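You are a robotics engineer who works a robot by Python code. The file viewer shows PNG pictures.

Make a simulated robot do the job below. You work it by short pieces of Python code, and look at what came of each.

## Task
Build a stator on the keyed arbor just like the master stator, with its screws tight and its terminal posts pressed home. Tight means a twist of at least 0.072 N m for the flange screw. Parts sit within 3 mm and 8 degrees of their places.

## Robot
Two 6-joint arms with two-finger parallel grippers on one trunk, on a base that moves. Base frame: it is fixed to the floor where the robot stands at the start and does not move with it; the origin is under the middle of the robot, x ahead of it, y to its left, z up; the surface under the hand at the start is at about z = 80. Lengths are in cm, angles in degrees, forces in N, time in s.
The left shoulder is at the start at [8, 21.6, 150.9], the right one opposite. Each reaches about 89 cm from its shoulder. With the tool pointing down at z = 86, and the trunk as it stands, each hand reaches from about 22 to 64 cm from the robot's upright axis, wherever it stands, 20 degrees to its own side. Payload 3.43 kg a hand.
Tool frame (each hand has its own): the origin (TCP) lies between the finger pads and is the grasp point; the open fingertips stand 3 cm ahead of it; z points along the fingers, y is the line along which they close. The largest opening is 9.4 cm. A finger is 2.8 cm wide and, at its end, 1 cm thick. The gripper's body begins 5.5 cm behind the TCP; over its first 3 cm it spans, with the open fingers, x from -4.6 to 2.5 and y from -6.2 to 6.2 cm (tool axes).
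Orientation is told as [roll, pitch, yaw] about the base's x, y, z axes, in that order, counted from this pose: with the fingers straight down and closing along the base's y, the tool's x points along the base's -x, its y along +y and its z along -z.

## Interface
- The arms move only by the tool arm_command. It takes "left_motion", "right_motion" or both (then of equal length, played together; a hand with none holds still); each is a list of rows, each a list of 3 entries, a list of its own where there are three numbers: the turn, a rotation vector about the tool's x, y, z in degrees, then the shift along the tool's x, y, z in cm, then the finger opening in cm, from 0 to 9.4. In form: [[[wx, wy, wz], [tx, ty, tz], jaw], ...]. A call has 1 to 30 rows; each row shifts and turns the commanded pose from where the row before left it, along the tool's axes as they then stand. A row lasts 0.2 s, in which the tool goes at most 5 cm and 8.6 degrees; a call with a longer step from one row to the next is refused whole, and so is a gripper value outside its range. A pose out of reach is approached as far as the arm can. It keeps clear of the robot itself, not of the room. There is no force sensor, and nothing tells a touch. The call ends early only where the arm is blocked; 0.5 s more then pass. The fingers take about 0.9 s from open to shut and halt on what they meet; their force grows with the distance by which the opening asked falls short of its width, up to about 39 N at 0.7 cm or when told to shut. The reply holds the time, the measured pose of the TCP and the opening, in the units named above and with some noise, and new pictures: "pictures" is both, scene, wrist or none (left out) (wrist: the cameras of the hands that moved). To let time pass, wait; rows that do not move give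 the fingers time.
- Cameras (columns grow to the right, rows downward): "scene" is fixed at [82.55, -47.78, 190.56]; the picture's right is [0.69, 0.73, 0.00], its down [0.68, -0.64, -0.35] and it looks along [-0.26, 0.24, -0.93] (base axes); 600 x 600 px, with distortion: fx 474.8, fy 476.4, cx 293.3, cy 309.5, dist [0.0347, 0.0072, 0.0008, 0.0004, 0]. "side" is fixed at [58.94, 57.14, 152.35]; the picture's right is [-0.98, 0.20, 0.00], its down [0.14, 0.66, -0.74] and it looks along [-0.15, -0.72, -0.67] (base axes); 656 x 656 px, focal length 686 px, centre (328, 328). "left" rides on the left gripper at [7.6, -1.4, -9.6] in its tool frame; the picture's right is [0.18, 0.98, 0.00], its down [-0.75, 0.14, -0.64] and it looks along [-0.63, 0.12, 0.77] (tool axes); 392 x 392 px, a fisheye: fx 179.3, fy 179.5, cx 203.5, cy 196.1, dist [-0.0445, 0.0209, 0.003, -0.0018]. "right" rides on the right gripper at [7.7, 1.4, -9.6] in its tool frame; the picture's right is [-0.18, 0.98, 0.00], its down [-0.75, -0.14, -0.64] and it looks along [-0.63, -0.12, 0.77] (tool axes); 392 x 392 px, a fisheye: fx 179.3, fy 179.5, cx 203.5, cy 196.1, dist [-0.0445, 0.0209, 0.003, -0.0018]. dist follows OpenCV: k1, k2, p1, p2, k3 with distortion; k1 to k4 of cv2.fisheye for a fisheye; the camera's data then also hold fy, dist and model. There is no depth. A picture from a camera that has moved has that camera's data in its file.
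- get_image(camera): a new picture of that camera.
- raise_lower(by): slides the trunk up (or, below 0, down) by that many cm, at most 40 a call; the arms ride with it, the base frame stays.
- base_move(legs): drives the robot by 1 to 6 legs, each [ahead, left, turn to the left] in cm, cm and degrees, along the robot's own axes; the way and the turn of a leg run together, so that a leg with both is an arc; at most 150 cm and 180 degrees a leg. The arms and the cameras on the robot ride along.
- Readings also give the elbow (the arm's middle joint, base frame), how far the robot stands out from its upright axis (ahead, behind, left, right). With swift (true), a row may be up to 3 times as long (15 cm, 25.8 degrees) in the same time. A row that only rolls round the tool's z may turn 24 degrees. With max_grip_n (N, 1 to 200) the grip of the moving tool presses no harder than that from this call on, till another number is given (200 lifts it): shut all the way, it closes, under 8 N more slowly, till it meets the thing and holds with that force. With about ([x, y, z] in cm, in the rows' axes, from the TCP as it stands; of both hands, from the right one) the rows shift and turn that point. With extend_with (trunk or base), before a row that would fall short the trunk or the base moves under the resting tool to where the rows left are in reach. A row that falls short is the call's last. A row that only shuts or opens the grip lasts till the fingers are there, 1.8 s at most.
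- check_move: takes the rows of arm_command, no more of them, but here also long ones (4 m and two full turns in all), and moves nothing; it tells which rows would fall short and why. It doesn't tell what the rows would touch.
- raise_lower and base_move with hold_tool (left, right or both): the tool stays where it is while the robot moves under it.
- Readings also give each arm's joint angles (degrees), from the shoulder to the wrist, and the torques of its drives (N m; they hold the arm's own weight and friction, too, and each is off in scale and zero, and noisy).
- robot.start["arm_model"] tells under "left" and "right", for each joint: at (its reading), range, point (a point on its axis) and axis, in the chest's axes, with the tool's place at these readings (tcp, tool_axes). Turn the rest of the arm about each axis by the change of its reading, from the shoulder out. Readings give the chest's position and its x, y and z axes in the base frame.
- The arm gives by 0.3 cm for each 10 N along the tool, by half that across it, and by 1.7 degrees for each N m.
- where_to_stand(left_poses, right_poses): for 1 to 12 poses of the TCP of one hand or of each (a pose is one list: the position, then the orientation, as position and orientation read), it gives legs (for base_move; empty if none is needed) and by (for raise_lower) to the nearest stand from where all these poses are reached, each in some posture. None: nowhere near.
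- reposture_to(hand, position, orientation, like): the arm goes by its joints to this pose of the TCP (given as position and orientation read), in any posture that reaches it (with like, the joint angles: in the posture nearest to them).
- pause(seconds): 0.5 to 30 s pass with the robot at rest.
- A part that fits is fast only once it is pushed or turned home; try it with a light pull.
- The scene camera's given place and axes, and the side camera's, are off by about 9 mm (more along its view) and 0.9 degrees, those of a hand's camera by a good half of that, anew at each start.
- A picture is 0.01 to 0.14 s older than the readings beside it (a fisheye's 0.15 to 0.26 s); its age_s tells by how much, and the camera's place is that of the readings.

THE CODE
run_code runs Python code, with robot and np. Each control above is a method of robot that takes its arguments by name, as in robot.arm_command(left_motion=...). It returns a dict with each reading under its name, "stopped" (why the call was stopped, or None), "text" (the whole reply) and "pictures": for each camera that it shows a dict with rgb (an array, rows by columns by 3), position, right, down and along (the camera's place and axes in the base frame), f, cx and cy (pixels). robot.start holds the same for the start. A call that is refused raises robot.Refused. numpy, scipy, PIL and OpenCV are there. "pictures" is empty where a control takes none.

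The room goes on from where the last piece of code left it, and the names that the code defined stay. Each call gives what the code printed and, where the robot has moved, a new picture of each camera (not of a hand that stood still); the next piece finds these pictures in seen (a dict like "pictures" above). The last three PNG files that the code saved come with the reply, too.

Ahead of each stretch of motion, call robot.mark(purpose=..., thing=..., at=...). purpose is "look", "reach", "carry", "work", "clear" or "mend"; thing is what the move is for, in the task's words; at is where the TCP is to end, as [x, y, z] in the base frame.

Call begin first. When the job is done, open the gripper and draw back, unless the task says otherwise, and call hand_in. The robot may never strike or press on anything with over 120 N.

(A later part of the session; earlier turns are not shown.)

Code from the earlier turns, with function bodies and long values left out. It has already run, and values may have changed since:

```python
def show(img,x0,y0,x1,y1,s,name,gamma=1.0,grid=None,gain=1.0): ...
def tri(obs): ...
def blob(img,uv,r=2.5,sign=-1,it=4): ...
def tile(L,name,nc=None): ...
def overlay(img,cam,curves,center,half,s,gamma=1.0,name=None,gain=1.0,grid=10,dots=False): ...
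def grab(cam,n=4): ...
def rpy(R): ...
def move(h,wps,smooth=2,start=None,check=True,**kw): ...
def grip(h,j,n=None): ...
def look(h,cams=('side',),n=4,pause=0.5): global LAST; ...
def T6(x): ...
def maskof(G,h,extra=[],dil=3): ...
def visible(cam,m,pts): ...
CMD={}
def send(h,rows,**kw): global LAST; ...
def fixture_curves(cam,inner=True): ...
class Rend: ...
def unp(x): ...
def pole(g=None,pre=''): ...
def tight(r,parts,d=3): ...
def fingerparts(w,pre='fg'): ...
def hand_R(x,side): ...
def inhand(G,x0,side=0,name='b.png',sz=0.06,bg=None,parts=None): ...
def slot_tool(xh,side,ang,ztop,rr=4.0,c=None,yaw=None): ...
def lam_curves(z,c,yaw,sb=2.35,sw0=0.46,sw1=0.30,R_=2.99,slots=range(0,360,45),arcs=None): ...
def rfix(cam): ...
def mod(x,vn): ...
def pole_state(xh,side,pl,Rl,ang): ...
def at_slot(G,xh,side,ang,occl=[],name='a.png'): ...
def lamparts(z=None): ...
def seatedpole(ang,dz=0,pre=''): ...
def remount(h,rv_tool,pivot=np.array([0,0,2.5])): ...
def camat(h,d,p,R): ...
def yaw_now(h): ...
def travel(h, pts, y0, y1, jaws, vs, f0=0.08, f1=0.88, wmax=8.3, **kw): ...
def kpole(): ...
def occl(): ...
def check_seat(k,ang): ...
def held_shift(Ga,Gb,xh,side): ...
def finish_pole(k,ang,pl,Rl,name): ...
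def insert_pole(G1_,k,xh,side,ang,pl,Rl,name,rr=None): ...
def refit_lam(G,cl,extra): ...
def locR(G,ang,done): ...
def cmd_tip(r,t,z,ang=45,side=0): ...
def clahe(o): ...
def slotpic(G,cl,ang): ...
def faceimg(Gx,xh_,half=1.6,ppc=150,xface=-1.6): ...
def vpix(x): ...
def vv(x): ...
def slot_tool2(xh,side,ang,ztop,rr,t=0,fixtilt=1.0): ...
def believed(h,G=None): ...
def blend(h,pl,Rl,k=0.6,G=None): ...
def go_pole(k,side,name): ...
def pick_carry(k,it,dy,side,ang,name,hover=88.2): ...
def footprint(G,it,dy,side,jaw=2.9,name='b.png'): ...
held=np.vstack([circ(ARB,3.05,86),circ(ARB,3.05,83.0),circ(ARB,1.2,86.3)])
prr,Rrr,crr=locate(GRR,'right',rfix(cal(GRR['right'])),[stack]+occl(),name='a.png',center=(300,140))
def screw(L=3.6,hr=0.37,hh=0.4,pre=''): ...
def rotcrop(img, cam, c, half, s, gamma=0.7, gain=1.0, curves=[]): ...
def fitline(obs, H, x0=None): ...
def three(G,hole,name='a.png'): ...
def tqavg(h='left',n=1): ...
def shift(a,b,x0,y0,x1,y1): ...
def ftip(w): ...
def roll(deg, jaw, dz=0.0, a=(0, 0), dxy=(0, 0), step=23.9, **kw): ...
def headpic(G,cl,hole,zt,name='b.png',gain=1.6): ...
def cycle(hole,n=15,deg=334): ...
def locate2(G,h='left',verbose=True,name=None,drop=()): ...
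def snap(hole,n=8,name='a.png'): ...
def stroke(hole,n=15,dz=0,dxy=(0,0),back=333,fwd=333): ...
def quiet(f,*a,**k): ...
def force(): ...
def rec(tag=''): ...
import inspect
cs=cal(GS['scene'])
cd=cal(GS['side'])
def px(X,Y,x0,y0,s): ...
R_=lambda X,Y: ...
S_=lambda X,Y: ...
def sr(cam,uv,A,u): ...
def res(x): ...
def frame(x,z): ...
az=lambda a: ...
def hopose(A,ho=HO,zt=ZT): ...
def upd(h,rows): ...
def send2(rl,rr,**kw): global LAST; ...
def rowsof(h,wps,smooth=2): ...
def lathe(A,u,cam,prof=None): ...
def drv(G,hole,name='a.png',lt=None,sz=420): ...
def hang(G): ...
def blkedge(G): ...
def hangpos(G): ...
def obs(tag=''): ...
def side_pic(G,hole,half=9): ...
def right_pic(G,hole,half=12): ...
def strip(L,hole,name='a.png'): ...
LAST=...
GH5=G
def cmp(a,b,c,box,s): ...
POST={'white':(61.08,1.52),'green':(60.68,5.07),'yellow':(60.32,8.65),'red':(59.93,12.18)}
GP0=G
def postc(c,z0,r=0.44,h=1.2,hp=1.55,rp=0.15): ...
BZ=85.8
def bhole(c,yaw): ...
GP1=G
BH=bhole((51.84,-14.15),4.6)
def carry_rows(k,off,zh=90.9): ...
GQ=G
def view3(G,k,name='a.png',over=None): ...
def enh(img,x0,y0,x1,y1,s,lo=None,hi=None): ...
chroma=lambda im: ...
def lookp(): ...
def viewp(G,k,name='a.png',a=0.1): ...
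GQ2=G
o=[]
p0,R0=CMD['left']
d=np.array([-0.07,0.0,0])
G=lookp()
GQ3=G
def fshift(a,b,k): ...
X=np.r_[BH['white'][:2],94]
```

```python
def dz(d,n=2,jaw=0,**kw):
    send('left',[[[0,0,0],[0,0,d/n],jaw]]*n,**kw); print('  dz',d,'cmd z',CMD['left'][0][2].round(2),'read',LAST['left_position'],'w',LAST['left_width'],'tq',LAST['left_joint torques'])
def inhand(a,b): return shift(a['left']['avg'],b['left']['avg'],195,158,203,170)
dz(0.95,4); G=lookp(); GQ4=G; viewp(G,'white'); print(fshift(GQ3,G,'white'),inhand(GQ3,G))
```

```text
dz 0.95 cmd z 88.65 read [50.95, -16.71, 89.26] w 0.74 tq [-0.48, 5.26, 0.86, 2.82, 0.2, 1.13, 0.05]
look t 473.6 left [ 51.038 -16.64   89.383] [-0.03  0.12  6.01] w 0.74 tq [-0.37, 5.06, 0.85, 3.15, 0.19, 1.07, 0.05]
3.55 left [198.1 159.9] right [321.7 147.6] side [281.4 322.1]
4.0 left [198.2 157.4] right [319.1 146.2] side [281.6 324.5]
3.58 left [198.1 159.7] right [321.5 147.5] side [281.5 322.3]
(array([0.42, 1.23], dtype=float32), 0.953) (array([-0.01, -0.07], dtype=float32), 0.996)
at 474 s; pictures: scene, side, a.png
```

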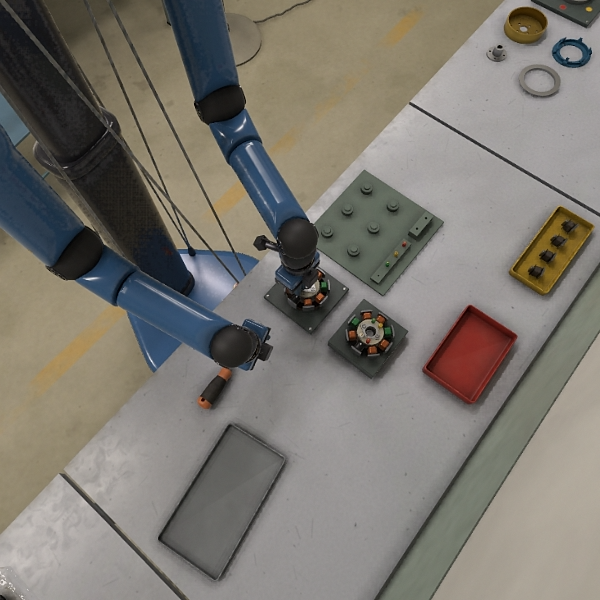

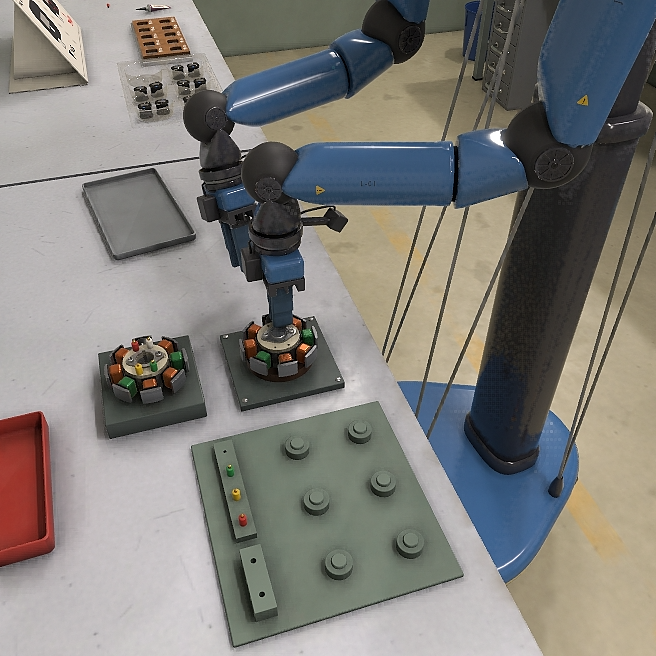

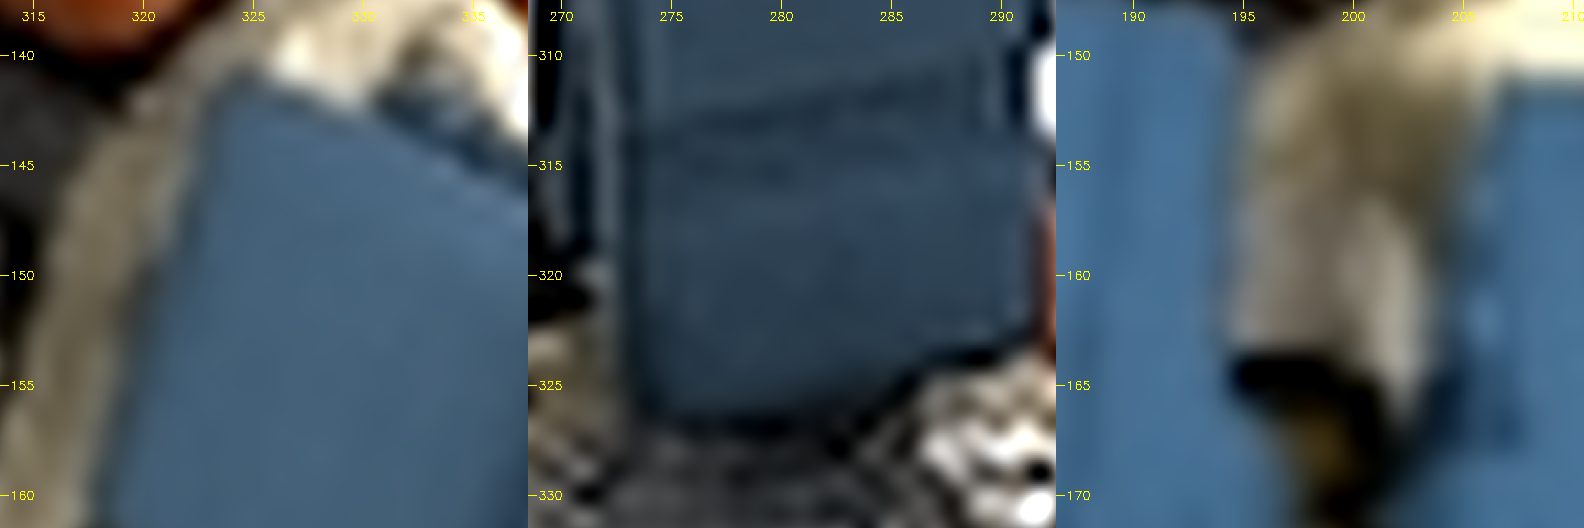

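```python
dz(0.35,2); G=lookp(); GQ5=G; print('press',fshift(GQ3,G,'white'),inhand(GQ3,G))
dz(-1.25,4); G=lookp(); GQ6=G; print('pull',fshift(GQ3,G,'white'),inhand(GQ3,G)); viewp(G,'white')
for g in(GQ3,GQ4,GQ5,GQ6): print(g['cmd'].round(2),g['tq'],shift(GQ3['left']['avg'],g['left']['avg'],165,85,280,140))
```

```text
dz 0.35 cmd z 88.3 read [51.01, -16.58, 89.27] w 0.75 tq [-0.77, 3.79, 0.81, 1.77, 0.29, 1.26, 0.04]
look t 474.7 left [ 51.008 -16.672  89.179] [ 0.14 -0.12  6.2 ] w 0.75 tq [-0.61, 3.89, 0.67, 1.88, 0.42, 1.23, 0.02]
press (array([0.38, 1.82], dtype=float32), 0.957) (array([0.23, 0.48], dtype=float32), 0.967)
  dz -1.25 cmd z 89.55 read [50.95, -16.65, 89.46] w 0.74 tq [0.16, 9.16, 0.61, 7.5, 0.27, 0.08, 0.0]
look t 476.4 left [ 51.043 -16.616  89.58 ] [-0.1   0.21  6.07] w 0.74 tq [-0.09, 9.17, 0.79, 7.55, 0.01, 0.14, 0.04]
pull (array([0.03, 0.27], dtype=float32), 0.988) (array([0.31, 0.59], dtype=float32), 0.971)
3.55 left [198.1 159.9] right [322.9 148.3] side [281.4 321.2]
4.0 left [198.2 157.4] right [320.3 146.8] side [281.5 323.5]
3.78 left [198.2 158.6] right [321.5 147.5] side [281.5 322.4]
[ 51.   -16.57  89.6 ] [0.14, 8.91, 0.73, 7.63, -0.08, 0.14, 0.03] (array([0., 0.], dtype=float32), 1.0)
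[ 51.   -16.57  88.65] [-0.37, 5.06, 0.85, 3.15, 0.19, 1.07, 0.05] (array([0.19, 0.99], dtype=float32), 0.987)
[ 51.   -16.57  88.3 ] [-0.61, 3.89, 0.67, 1.88, 0.42, 1.23, 0.02] (array([0.42, 1.  ], dtype=float32), 0.98)
[ 51.   -16.57  89.55] [-0.09, 9.17, 0.79, 7.55, 0.01, 0.14, 0.04] (array([0.36, 0.46], dtype=float32), 0.992)
at 476 s; pictures: scene, side, a.png
```

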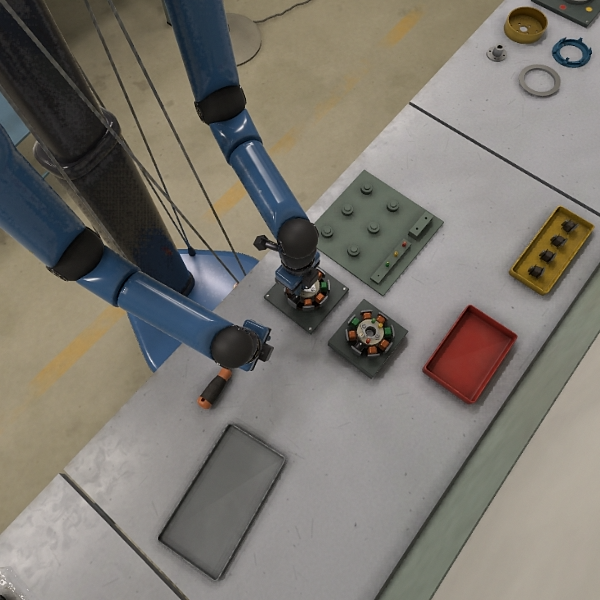

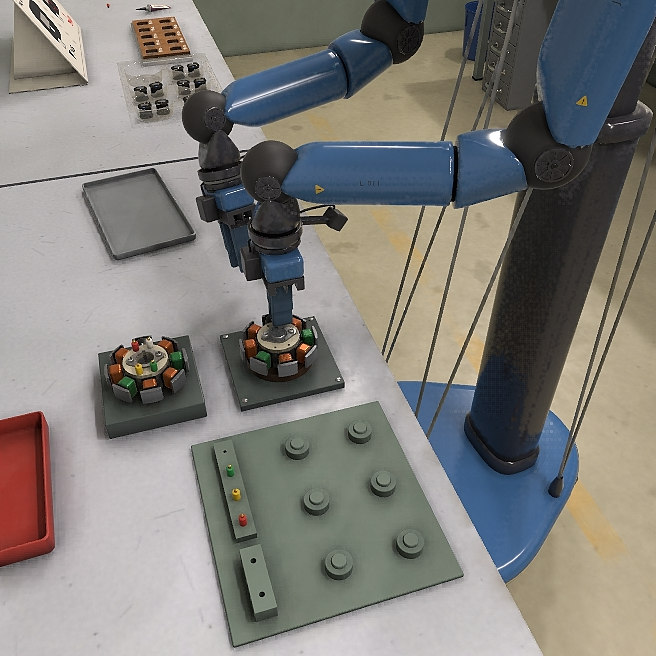

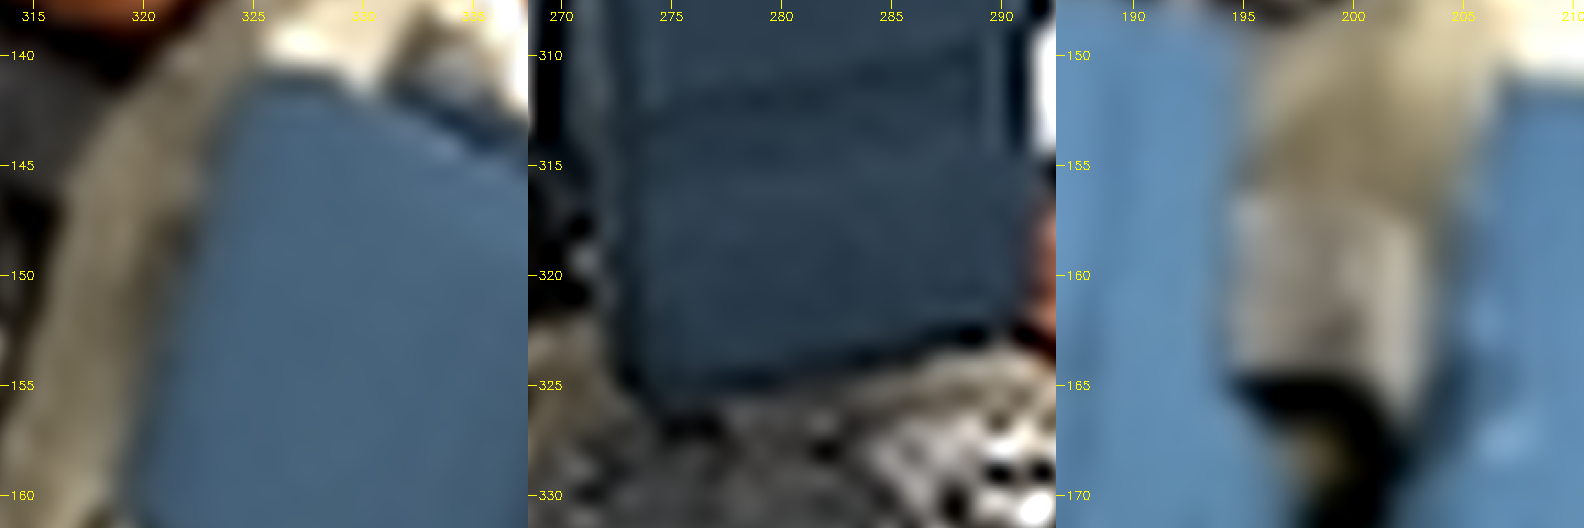

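```python
for nm,g in(('Q',GQ),('Q2',GQ2),('Q3',GQ3),('Q4',GQ4),('Q5',GQ5),('Q6',GQ6)):
    try:
        pl,Rl,cl=locate2(g,verbose=False); g['pl']=pl; g['Rl']=Rl; g['cl']=cl
        print(nm,pl.round(3),rpy(Rl).round(2),'cmd',g.get('cmd',np.zeros(3)).round(2),'shoulder pt',(pl+Rl@[0.07,0,3.55]).round(3))
    except Exception as e: print(nm,e)
tile([enh(g['left']['avg'],190,150,208,176,16,15,120) for g in(GP0,GP1,GQ3,GQ4,GQ5,GQ6)],'a.png',6)
MC=np.array([70.1,-12.4]); 
o=[overlay(GH5['side']['avg'],cd,[],np.r_[MC,86.5],24,16,grid=5),overlay(GH5['scene']['avg'],cs,[],np.r_[MC,86.5],16,24,grid=5)]
tile(o,'b.png')
```

```text
Q setting an array element with a sequence. The requested array has an inhomogeneous shape after 1 dimensions. The detected shape was (3,) + inhomogeneous part.
Q2 setting an array element with a sequence. The requested array has an inhomogeneous shape after 1 dimensions. The detected shape was (3,) + inhomogeneous part.
Q3 setting an array element with a sequence. The requested array has an inhomogeneous shape after 1 dimensions. The detected shape was (3,) + inhomogeneous part.
Q4 setting an array element with a sequence. The requested array has an inhomogeneous shape after 1 dimensions. The detected shape was (3,) + inhomogeneous part.
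Q5 setting an array element with a sequence. The requested array has an inhomogeneous shape after 1 dimensions. The detected shape was (3,) + inhomogeneous part.
Q6 setting an array element with a sequence. The requested array has an inhomogeneous shape after 1 dimensions. The detected shape was (3,) + inhomogeneous part.
at 476 s; pictures: a.png, b.png
```

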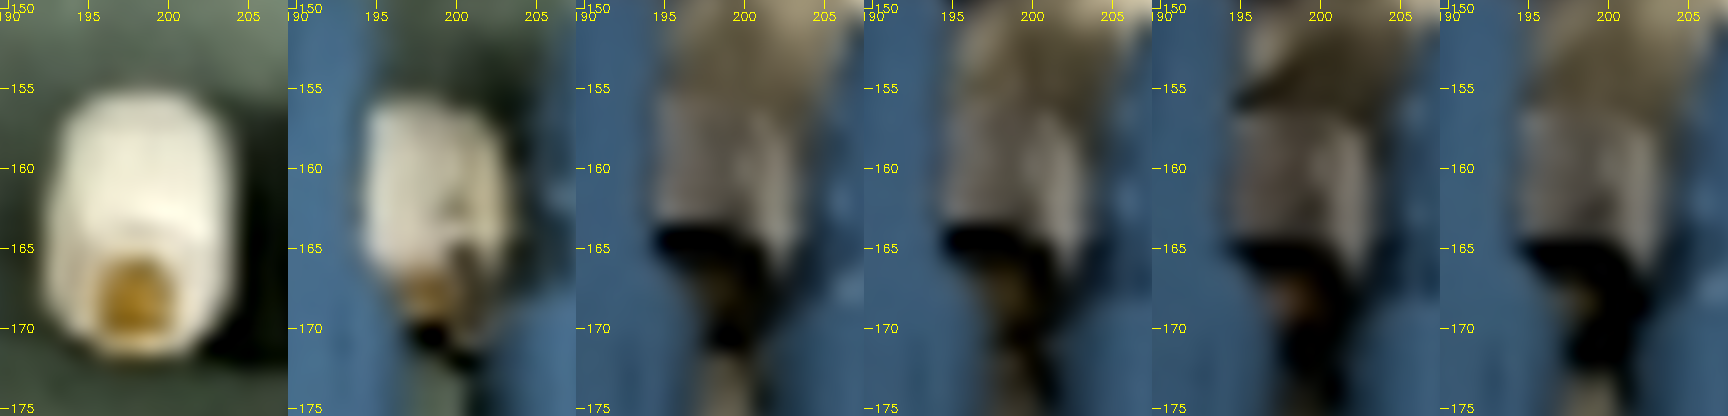

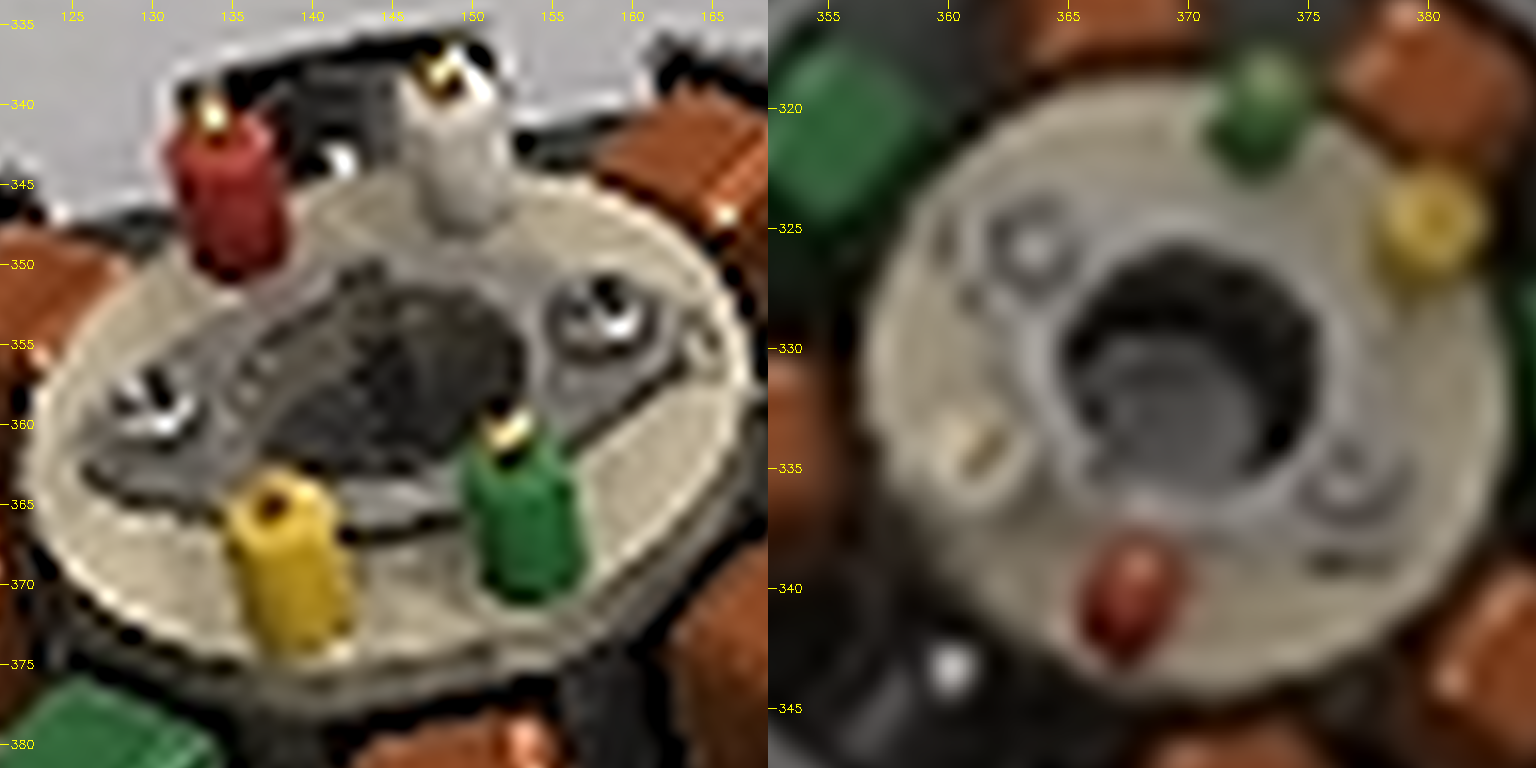

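```python
import traceback
try: locate2(GQ3)
except Exception: traceback.print_exc()
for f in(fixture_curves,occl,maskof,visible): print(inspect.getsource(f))
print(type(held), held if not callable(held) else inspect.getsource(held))
```

```text
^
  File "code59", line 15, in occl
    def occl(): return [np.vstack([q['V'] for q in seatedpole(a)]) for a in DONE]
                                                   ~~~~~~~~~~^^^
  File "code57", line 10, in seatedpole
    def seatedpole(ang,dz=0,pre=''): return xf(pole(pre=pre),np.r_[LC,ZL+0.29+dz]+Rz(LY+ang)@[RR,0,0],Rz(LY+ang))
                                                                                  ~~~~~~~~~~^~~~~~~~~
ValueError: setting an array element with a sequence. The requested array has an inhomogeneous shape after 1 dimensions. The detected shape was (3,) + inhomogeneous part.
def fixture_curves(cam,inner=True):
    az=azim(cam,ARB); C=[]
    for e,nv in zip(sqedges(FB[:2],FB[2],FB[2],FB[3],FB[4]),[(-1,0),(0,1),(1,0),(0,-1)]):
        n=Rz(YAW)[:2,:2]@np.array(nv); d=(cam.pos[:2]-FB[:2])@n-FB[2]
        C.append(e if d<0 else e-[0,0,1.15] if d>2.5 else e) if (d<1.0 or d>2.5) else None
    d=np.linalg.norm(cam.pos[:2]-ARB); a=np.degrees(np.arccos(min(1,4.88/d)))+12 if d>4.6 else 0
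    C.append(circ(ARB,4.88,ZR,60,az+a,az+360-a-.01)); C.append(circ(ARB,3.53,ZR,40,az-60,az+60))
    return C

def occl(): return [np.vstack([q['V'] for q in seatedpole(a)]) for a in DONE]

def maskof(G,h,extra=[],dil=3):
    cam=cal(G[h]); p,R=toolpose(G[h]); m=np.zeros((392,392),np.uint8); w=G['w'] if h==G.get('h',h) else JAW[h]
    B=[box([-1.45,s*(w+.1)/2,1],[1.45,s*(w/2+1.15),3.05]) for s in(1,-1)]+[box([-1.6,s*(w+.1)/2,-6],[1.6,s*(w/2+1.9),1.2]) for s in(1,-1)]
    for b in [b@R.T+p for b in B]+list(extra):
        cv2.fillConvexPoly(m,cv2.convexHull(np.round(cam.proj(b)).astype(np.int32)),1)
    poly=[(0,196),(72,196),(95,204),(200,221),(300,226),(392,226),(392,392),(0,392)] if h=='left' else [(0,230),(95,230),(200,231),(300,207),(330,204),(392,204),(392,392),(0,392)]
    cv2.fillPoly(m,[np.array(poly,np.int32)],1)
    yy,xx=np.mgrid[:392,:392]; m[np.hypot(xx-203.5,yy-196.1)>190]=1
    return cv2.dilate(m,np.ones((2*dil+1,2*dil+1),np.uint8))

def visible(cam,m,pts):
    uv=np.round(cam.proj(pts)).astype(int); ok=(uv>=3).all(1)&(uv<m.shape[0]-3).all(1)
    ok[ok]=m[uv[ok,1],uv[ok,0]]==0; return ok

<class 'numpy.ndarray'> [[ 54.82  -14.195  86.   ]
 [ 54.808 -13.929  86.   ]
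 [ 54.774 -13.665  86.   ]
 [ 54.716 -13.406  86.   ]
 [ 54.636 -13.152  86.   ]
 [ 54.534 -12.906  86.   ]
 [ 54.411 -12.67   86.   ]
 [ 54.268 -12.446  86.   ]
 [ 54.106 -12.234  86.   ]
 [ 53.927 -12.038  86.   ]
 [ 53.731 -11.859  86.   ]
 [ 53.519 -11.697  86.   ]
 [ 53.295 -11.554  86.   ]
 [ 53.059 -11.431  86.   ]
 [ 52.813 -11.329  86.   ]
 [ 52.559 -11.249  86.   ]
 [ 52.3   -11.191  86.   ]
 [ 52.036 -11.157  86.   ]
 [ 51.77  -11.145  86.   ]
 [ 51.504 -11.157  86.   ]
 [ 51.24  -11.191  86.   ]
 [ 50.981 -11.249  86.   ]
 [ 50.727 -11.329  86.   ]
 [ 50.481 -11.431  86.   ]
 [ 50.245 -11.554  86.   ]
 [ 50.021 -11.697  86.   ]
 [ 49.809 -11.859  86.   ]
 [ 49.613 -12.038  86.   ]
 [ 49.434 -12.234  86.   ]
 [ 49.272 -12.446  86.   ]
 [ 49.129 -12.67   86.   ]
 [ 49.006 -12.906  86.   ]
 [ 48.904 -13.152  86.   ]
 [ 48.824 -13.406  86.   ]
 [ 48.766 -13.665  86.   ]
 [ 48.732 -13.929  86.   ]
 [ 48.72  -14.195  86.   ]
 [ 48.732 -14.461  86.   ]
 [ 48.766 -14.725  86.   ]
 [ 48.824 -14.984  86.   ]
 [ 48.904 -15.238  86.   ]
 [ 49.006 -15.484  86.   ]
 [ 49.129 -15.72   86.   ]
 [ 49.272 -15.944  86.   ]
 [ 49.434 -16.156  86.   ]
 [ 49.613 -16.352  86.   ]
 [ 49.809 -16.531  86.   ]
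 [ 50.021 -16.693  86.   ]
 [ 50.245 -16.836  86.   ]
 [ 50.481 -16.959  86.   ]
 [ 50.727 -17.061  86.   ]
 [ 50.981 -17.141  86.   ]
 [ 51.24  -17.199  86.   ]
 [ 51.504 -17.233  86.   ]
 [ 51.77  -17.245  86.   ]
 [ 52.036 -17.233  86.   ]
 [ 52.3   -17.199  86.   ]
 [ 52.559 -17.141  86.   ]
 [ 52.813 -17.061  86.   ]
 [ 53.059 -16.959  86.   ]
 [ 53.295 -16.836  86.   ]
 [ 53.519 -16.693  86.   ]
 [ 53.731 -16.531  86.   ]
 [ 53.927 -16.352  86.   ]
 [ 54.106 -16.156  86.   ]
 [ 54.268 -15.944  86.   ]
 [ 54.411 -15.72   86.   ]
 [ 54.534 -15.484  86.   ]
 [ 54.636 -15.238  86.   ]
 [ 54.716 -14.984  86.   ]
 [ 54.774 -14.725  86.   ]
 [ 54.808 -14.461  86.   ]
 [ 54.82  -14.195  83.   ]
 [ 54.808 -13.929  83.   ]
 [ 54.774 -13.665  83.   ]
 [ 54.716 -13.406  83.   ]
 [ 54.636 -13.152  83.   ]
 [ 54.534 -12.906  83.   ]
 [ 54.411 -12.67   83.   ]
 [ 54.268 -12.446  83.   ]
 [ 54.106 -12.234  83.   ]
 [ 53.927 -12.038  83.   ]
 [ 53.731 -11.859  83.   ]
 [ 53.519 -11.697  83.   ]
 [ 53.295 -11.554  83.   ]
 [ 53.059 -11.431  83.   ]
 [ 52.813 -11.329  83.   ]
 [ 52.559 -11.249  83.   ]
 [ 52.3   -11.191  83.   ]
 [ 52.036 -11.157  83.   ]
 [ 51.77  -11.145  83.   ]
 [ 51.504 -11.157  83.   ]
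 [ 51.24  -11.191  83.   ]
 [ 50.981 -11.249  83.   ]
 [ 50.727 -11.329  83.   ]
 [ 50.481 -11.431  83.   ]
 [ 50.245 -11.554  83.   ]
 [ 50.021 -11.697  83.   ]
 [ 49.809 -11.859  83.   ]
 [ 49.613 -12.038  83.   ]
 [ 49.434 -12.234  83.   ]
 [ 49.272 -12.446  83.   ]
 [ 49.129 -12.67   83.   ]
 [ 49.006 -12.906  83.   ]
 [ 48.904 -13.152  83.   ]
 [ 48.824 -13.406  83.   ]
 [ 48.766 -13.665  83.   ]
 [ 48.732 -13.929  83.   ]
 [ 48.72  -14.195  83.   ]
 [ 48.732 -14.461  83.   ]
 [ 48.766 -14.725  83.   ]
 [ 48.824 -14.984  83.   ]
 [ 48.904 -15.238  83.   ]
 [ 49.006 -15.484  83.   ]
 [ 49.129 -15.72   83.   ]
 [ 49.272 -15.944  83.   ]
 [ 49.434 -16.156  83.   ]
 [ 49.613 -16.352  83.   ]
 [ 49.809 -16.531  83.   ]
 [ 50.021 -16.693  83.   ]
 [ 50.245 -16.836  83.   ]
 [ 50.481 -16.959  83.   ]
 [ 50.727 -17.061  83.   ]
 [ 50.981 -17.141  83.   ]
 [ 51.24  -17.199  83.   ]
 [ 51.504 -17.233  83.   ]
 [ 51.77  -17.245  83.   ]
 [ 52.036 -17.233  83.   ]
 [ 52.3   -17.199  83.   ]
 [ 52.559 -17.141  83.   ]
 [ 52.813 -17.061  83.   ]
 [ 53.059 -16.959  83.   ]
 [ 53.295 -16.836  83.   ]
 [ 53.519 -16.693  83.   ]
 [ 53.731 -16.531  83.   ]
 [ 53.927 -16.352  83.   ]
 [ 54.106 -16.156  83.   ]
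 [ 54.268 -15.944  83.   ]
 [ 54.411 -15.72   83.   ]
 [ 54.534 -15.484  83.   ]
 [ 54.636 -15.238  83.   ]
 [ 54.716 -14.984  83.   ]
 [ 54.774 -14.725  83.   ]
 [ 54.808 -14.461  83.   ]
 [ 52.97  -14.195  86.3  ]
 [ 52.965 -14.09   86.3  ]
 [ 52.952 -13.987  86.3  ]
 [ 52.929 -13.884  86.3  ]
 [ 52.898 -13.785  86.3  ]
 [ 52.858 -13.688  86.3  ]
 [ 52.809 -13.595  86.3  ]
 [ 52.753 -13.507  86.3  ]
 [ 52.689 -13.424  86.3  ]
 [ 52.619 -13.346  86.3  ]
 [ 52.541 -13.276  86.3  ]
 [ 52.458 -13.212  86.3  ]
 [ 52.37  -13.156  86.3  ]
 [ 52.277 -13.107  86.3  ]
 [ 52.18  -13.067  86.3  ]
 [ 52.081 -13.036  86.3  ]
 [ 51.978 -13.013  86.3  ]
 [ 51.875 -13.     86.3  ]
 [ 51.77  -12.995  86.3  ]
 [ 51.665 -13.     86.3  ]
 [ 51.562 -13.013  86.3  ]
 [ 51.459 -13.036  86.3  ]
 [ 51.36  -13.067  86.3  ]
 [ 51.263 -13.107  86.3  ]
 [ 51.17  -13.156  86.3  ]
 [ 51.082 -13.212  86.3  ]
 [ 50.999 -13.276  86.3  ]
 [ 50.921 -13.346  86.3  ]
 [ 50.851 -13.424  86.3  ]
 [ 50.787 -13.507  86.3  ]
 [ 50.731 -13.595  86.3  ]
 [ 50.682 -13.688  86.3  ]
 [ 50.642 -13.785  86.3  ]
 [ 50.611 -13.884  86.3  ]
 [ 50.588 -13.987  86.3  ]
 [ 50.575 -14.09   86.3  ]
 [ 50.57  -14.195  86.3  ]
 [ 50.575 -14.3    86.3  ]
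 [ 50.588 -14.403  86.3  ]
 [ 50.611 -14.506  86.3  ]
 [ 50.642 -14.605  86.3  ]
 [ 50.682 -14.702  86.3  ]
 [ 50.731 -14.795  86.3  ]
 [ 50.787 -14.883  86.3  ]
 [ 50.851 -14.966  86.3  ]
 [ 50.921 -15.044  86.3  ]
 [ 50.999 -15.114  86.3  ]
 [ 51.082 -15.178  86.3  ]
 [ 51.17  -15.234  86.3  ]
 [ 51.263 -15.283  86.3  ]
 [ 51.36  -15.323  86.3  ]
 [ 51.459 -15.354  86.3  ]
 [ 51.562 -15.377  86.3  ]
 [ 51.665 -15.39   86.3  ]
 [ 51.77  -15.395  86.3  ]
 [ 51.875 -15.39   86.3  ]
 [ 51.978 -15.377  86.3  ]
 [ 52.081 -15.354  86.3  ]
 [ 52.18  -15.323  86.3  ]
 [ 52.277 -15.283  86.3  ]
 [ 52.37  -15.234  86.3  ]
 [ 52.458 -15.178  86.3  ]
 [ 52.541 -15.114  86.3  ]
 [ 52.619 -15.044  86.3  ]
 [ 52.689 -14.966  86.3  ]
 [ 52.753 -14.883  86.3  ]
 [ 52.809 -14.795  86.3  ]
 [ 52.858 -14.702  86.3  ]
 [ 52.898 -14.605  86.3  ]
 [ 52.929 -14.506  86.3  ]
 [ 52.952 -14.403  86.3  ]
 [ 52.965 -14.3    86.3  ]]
at 476 s; pictures: none, as the robot has not moved
```

```python
RR=4.01
for nm,g in(('Q',GQ),('Q2',GQ2),('Q3',GQ3),('Q4',GQ4),('Q5',GQ5),('Q6',GQ6)):
    pl,Rl,cl=locate2(g,verbose=False); g['pl']=pl; g['Rl']=Rl; g['cl']=cl
    print(nm,pl.round(3),rpy(Rl).round(2),'cmd',g.get('cmd',np.zeros(3)).round(2),'shoulder pt',(pl+Rl@[0.07,0,3.55]).round(3))
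print(BH['white'])
# board height from the left camera: white and green holes in Q
uvw=blob(GQ['left']['avg'],(198,150.3),2.6); print(uvw,tri([(GQ['cl'],uvw),(cd,np.array([280.74,323.06]))]))
H=BH['green']; uvg=blob(GQ['left']['avg'],GQ['cl'].proj(H),2.6); print(uvg,tri([(GQ['cl'],uvg),(cd,np.array([288.08,344.32]))]))
H=BH['yellow']; uvy=blob(GQ['left']['avg'],GQ['cl'].proj(H),2.4); print(uvy,tri([(GQ['cl'],uvy),(cd,np.array([274.55,346.84]))]))
# has the stack moved in the side picture?
for g in(GQ2,GQ3,GQ4,GQ5,GQ6): print(shift(GQ['side']['avg'],g['side']['avg'],256,338,300,368))
```

```text
Q [ 51.33  -16.436  90.969] [-0.07  0.19  6.16] cmd [0. 0. 0.] shoulder pt [ 51.249 -16.449  87.419]
Q2 [ 51.262 -16.523  90.096] [-0.03  0.21  6.07] cmd [ 51.07 -16.57  90.05] shoulder pt [ 51.179 -16.534  86.546]
Q3 [ 51.191 -16.499  89.626] [-0.07  0.23  6.06] cmd [ 51.   -16.57  89.6 ] shoulder pt [ 51.107 -16.512  86.076]
Q4 [ 51.157 -16.487  89.383] [-0.02  0.12  6.05] cmd [ 51.   -16.57  88.65] shoulder pt [ 51.08  -16.496  85.834]
Q5 [ 51.173 -16.503  89.261] [ 0.15 -0.12  6.19] cmd [ 51.   -16.57  88.3 ] shoulder pt [ 51.109 -16.501  85.711]
Q6 [ 51.179 -16.52   89.567] [-0.1   0.2   6.07] cmd [ 51.   -16.57  89.55] shoulder pt [ 51.097 -16.535  86.017]
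[ 51.071 -16.529  85.8  ]
[198.125 150.415] (array([ 51.089, -16.513,  85.822]), array([ 0.104, -0.131, -0.24 , -0.107]))
[245.378 160.993] (array([ 50.754, -11.909,  85.832]), array([ 0.113, -0.138, -0.241, -0.074]))
[238.835 176.921] (array([ 52.658, -11.786,  85.827]), array([ 0.113, -0.133, -0.218, -0.089]))
(array([ 0.02, -0.01], dtype=float32), 0.998)
(array([0.01, 0.02], dtype=float32), 0.994)
(array([ 0.03, -0.  ], dtype=float32), 0.988)
(array([ 0.07, -0.02], dtype=float32), 0.987)
(array([ 0.09, -0.02], dtype=float32), 0.987)
at 476 s; pictures: none, as the robot has not moved
```

```python
robot.mark(purpose='work',thing='white terminal post',at=[51.14,-16.52,89.28])
p0,R0=CMD['left']; XY=p0[:2].copy(); ZN=89.24
def er():
    a=np.radians(LAST['left_joint angles'][0]+12); return np.array([np.cos(a),np.sin(a),0])
def pressp(xy,zn,over,k=0.18): return np.r_[xy,zn-over]-k*over*er()
def meas(tag,ref=None):
    G=quiet(lookp); pl,Rl,cl=locate2(G,verbose=False); G['pl']=pl; G['Rl']=Rl; G['cl']=cl
    try: ih=inhand(ref,G) if ref is not None else ''
    except Exception: ih='?'
    print(tag,'cmd',G['cmd'].round(2),'hand',pl.round(3),'dz',(pl[2]-G['cmd'][2]).round(3),rpy(Rl).round(2),'w',G['w'],'tq',G['tq'],'in hand',ih); return G
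quiet(move,'left',[(p0+[0,0,0.7],R0,0,0.35),(p0+[0,0,0.7],R0,0,0.35),(np.r_[XY,ZN+0.12],R0,0,0.22)],smooth=0,start=CMD['left'],max_grip_n=200)
GR1=meas('in',GQ6)
```

```text
in cmd [ 51.   -16.57  89.36] hand [ 51.186 -16.527  89.349] dz -0.011 [-0.07  0.22  5.97] w 0.74 tq [0.01, 7.74, 0.71, 7.31, -0.06, 0.08, 0.03] in hand (array([-0.02, -0.06], dtype=float32), 0.998)
at 479 s; pictures: scene, side
```

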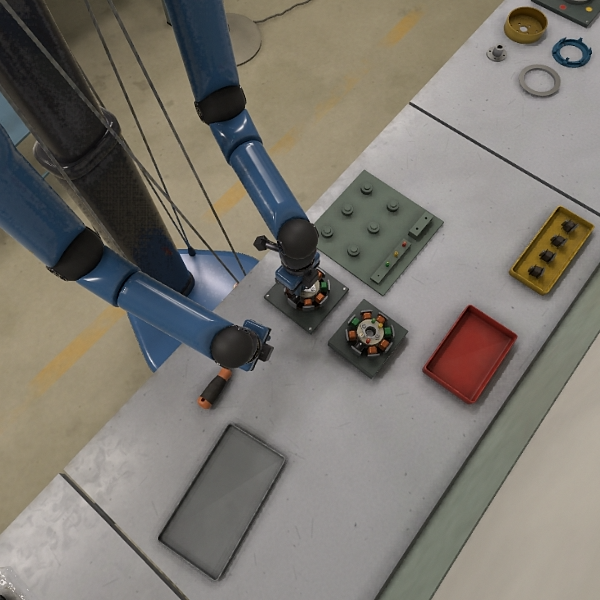

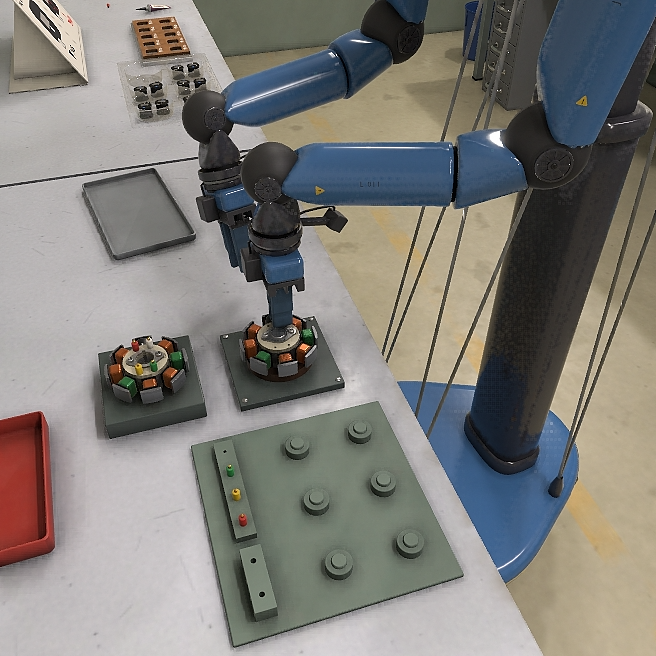

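```python
quiet(move,'left',[(pressp(XY,ZN,0.18),R0,0,0.16)],smooth=0,start=CMD['left']); GR2=meas('light',GR1)
quiet(move,'left',[(pressp(XY,ZN,0.95),R0,0,0.26)],smooth=0,start=CMD['left']); GR3=meas('firm',GR1)
```

```text
light cmd [ 50.97 -16.56  89.06] hand [ 51.177 -16.503  89.262] dz 0.202 [ 0.11 -0.01  6.15] w 0.74 tq [-0.71, 7.08, 0.83, 5.9, 0.59, 0.16, 0.0] in hand (array([ 0.02, -0.04], dtype=float32), 0.995)
firm cmd [ 50.84 -16.52  88.29] hand [ 51.154 -16.502  89.255] dz 0.965 [ 0.1  -0.42  6.1 ] w 0.74 tq [-0.41, 1.61, 0.63, 1.02, 0.29, 0.31, 0.04] in hand (array([-0.02,  0.  ], dtype=float32), 0.997)
at 481 s; pictures: scene, side
```

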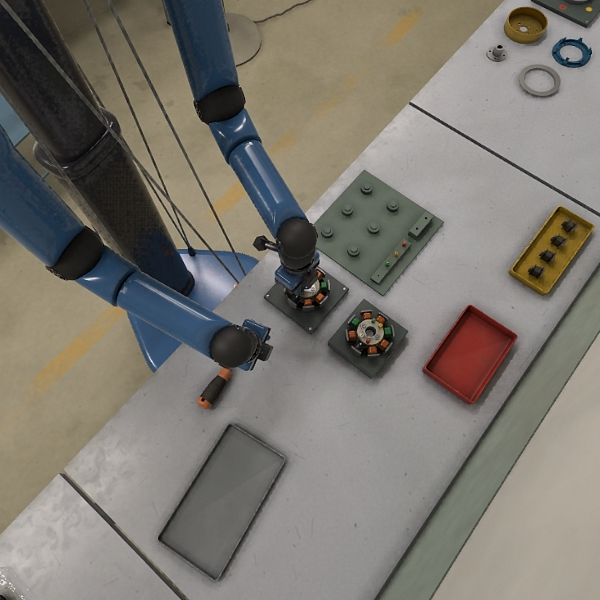

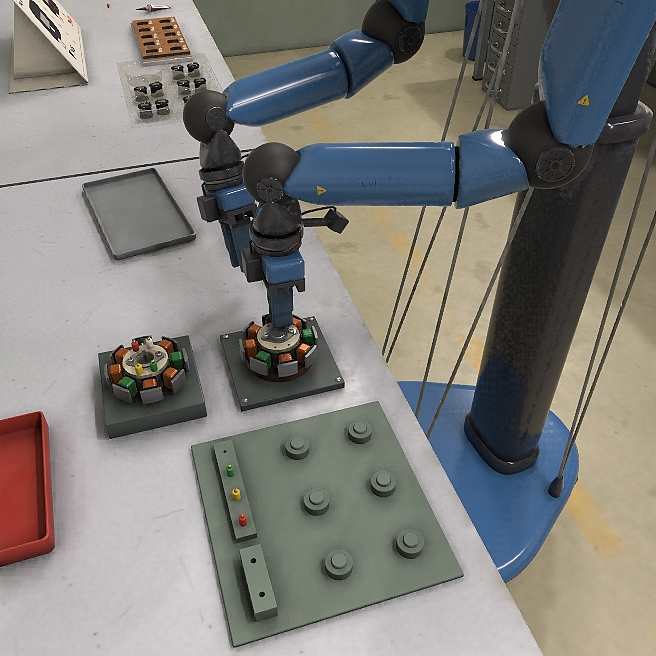

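```python
quiet(move,'left',[(np.r_[XY,89.22],R0,0,0.5)],smooth=0,start=CMD['left'])
quiet(grip,'left',1.3)
quiet(move,'left',[(np.r_[XY+[-0.08,0.0],90.17],R0,1.3,0.5)],smooth=1,start=CMD['left'])
G=meas('open'); GR4=G; cl=G['cl']; H=np.r_[BH['white'][:2]+[0.02,0.015],85.82]
tile([overlay(G['left']['avg'],cl,[],H+[0,0,0.8],14,18,gain=1.8,grid=5),overlay(G['left']['avg'],cl,postc(H,85.82),H+[0,0,0.8],14,18,gain=1.8,grid=5),
      overlay(G['right']['avg'],crr,[],H+[0,0,0.8],14,18,gain=1.6,grid=5),overlay(G['side']['avg'],cd,postc(H,85.82),H+[0,0,0.8],14,18,grid=5)],'a.png',2)
```

```text
open cmd [ 50.92 -16.57  90.17] hand [ 51.099 -16.449  90.137] dz -0.033 [0.   0.14 6.08] w 1.24 tq [0.05, 9.08, 0.76, 7.66, -0.09, 0.08, 0.04] in hand
at 484 s; pictures: scene, left, side, a.png
```

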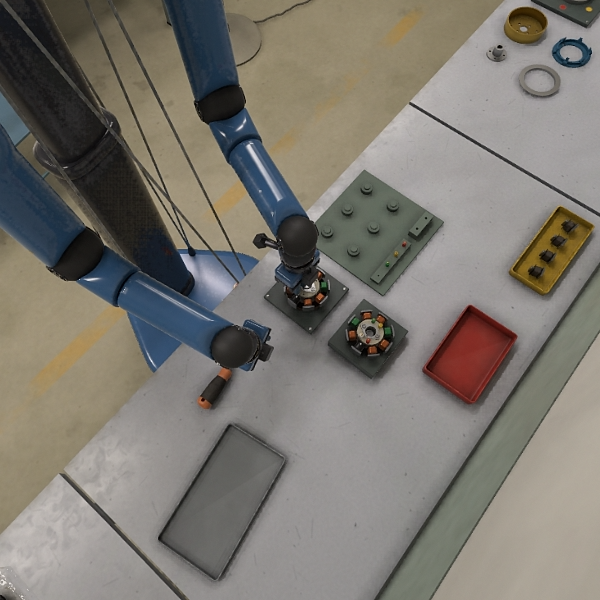

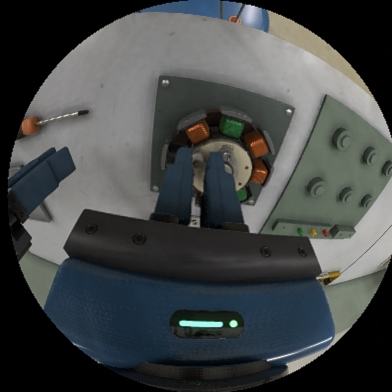

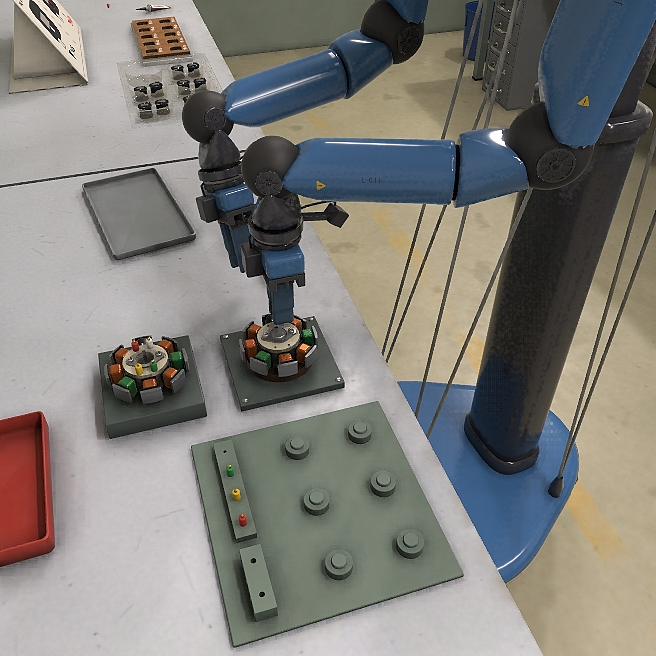

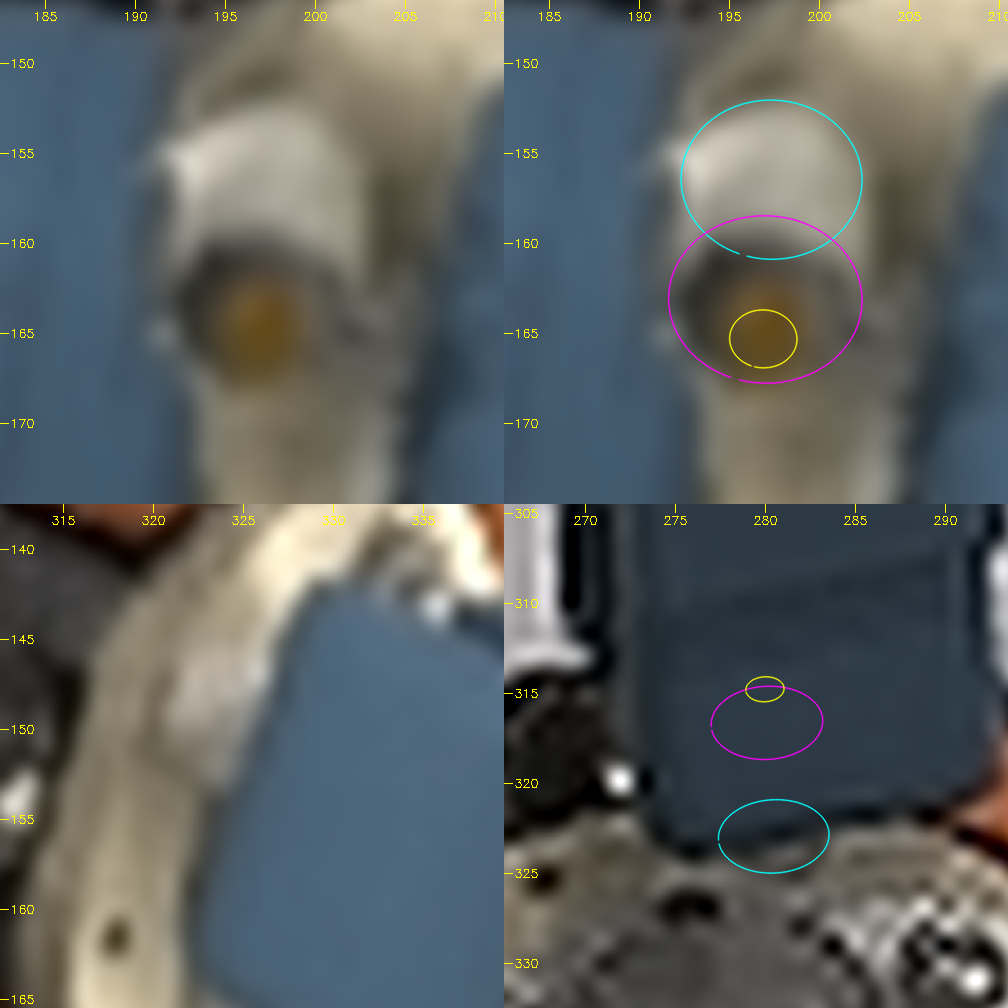

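```python
p0,R0=CMD['left']; XY=p0[:2]+[0.0,-0.07]
quiet(send,'left',[[[0,0,0],(R0.T@[0,-0.07,0]).tolist(),1.24],[[0,0,0],[0,0,0],0]],max_grip_n=20)
print(LAST['left_width'])
ZN=90.03
quiet(move,'left',[(pressp(XY,ZN,0.2),R0,0,0.18)],smooth=0,start=CMD['left']); GR5=meas('light')
show(GR5['left']['avg'],184,142,212,172,18,'a.png',gain=2,grid=5)
```

```text
0.19
light cmd [ 50.89 -16.63  89.83] hand [ 51.104 -16.523  90.08 ] dz 0.25 [ 0.19 -0.07  6.14] w 0.21 tq [-1.28, 5.98, 0.77, 5.58, 0.88, 0.17, 0.0] in hand
at 487 s; pictures: scene, left, side, a.png
```

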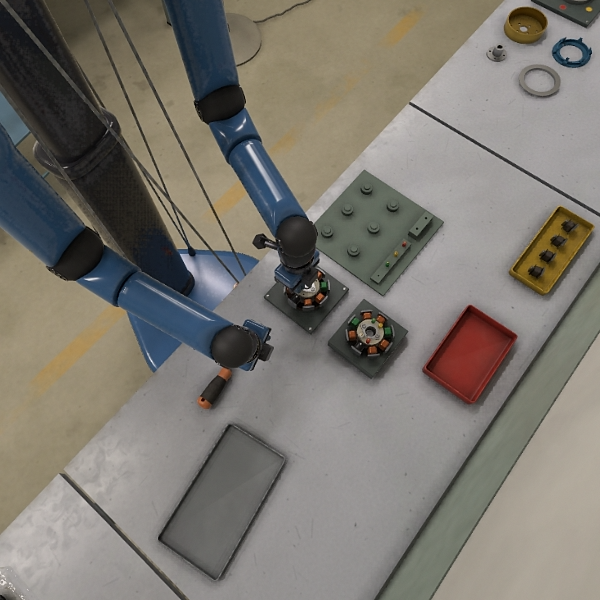

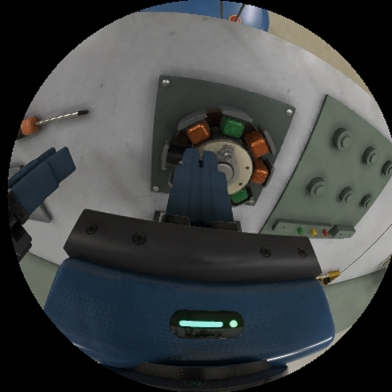

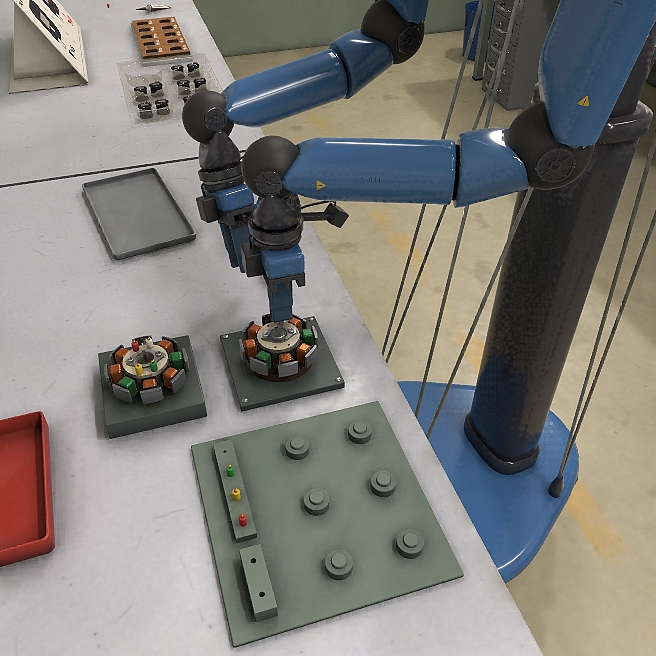

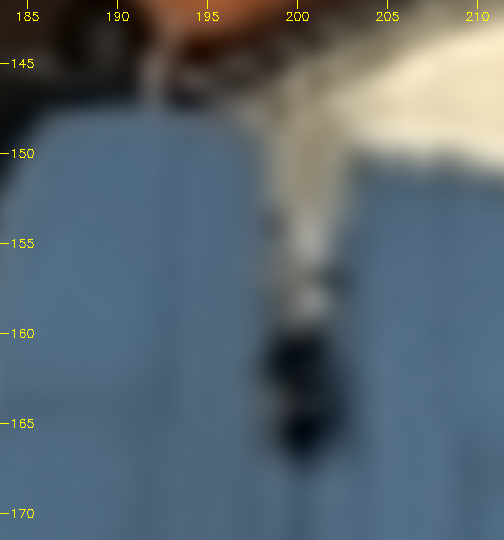

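```python
XY=XY+[0.02,0.10]
quiet(move,'left',[(pressp(XY,ZN,0.8),R0,0,0.22)],smooth=0,start=CMD['left']); GR6=meas('mid')
quiet(move,'left',[(pressp(XY,ZN,1.5),R0,0,0.24)],smooth=0,start=CMD['left']); GR7=meas('firm')
for g in(GR5,GR6,GR7): print(shift(GR4['side']['avg'],g['side']['avg'],256,338,300,368),fshift(GR5,g,'white'))
tile([show(g['left']['avg'],184,142,212,172,16,None,gain=2,grid=5) for g in(GR5,GR6,GR7)]+[show(g['right']['avg'],310,134,338,164,16,None,gain=1.6,grid=5) for g in(GR5,GR6,GR7)],'a.png',3)
```

```text
mid cmd [ 50.8  -16.5   89.23] hand [ 51.104 -16.496  90.067] dz 0.837 [-0.29 -0.17  6.05] w 0.21 tq [0.27, 2.11, 0.8, 1.87, -0.21, 0.22, 0.02] in hand 
firm cmd [ 50.68 -16.47  88.53] hand [ 51.086 -16.514  90.037] dz 1.507 [-0.23 -0.52  6.07] w 0.21 tq [-0.68, -2.83, 0.61, -3.38, 0.32, 0.37, 0.05] in hand 
(array([ 0.07, -0.05], dtype=float32), 0.982) (array([0., 0.], dtype=float32), 1.0)
(array([ 0.07, -0.07], dtype=float32), 0.984) (array([0.2 , 0.71], dtype=float32), 0.977)
(array([ 0.08, -0.06], dtype=float32), 0.982) (array([0.4 , 0.72], dtype=float32), 0.956)
at 490 s; pictures: scene, side, a.png
```

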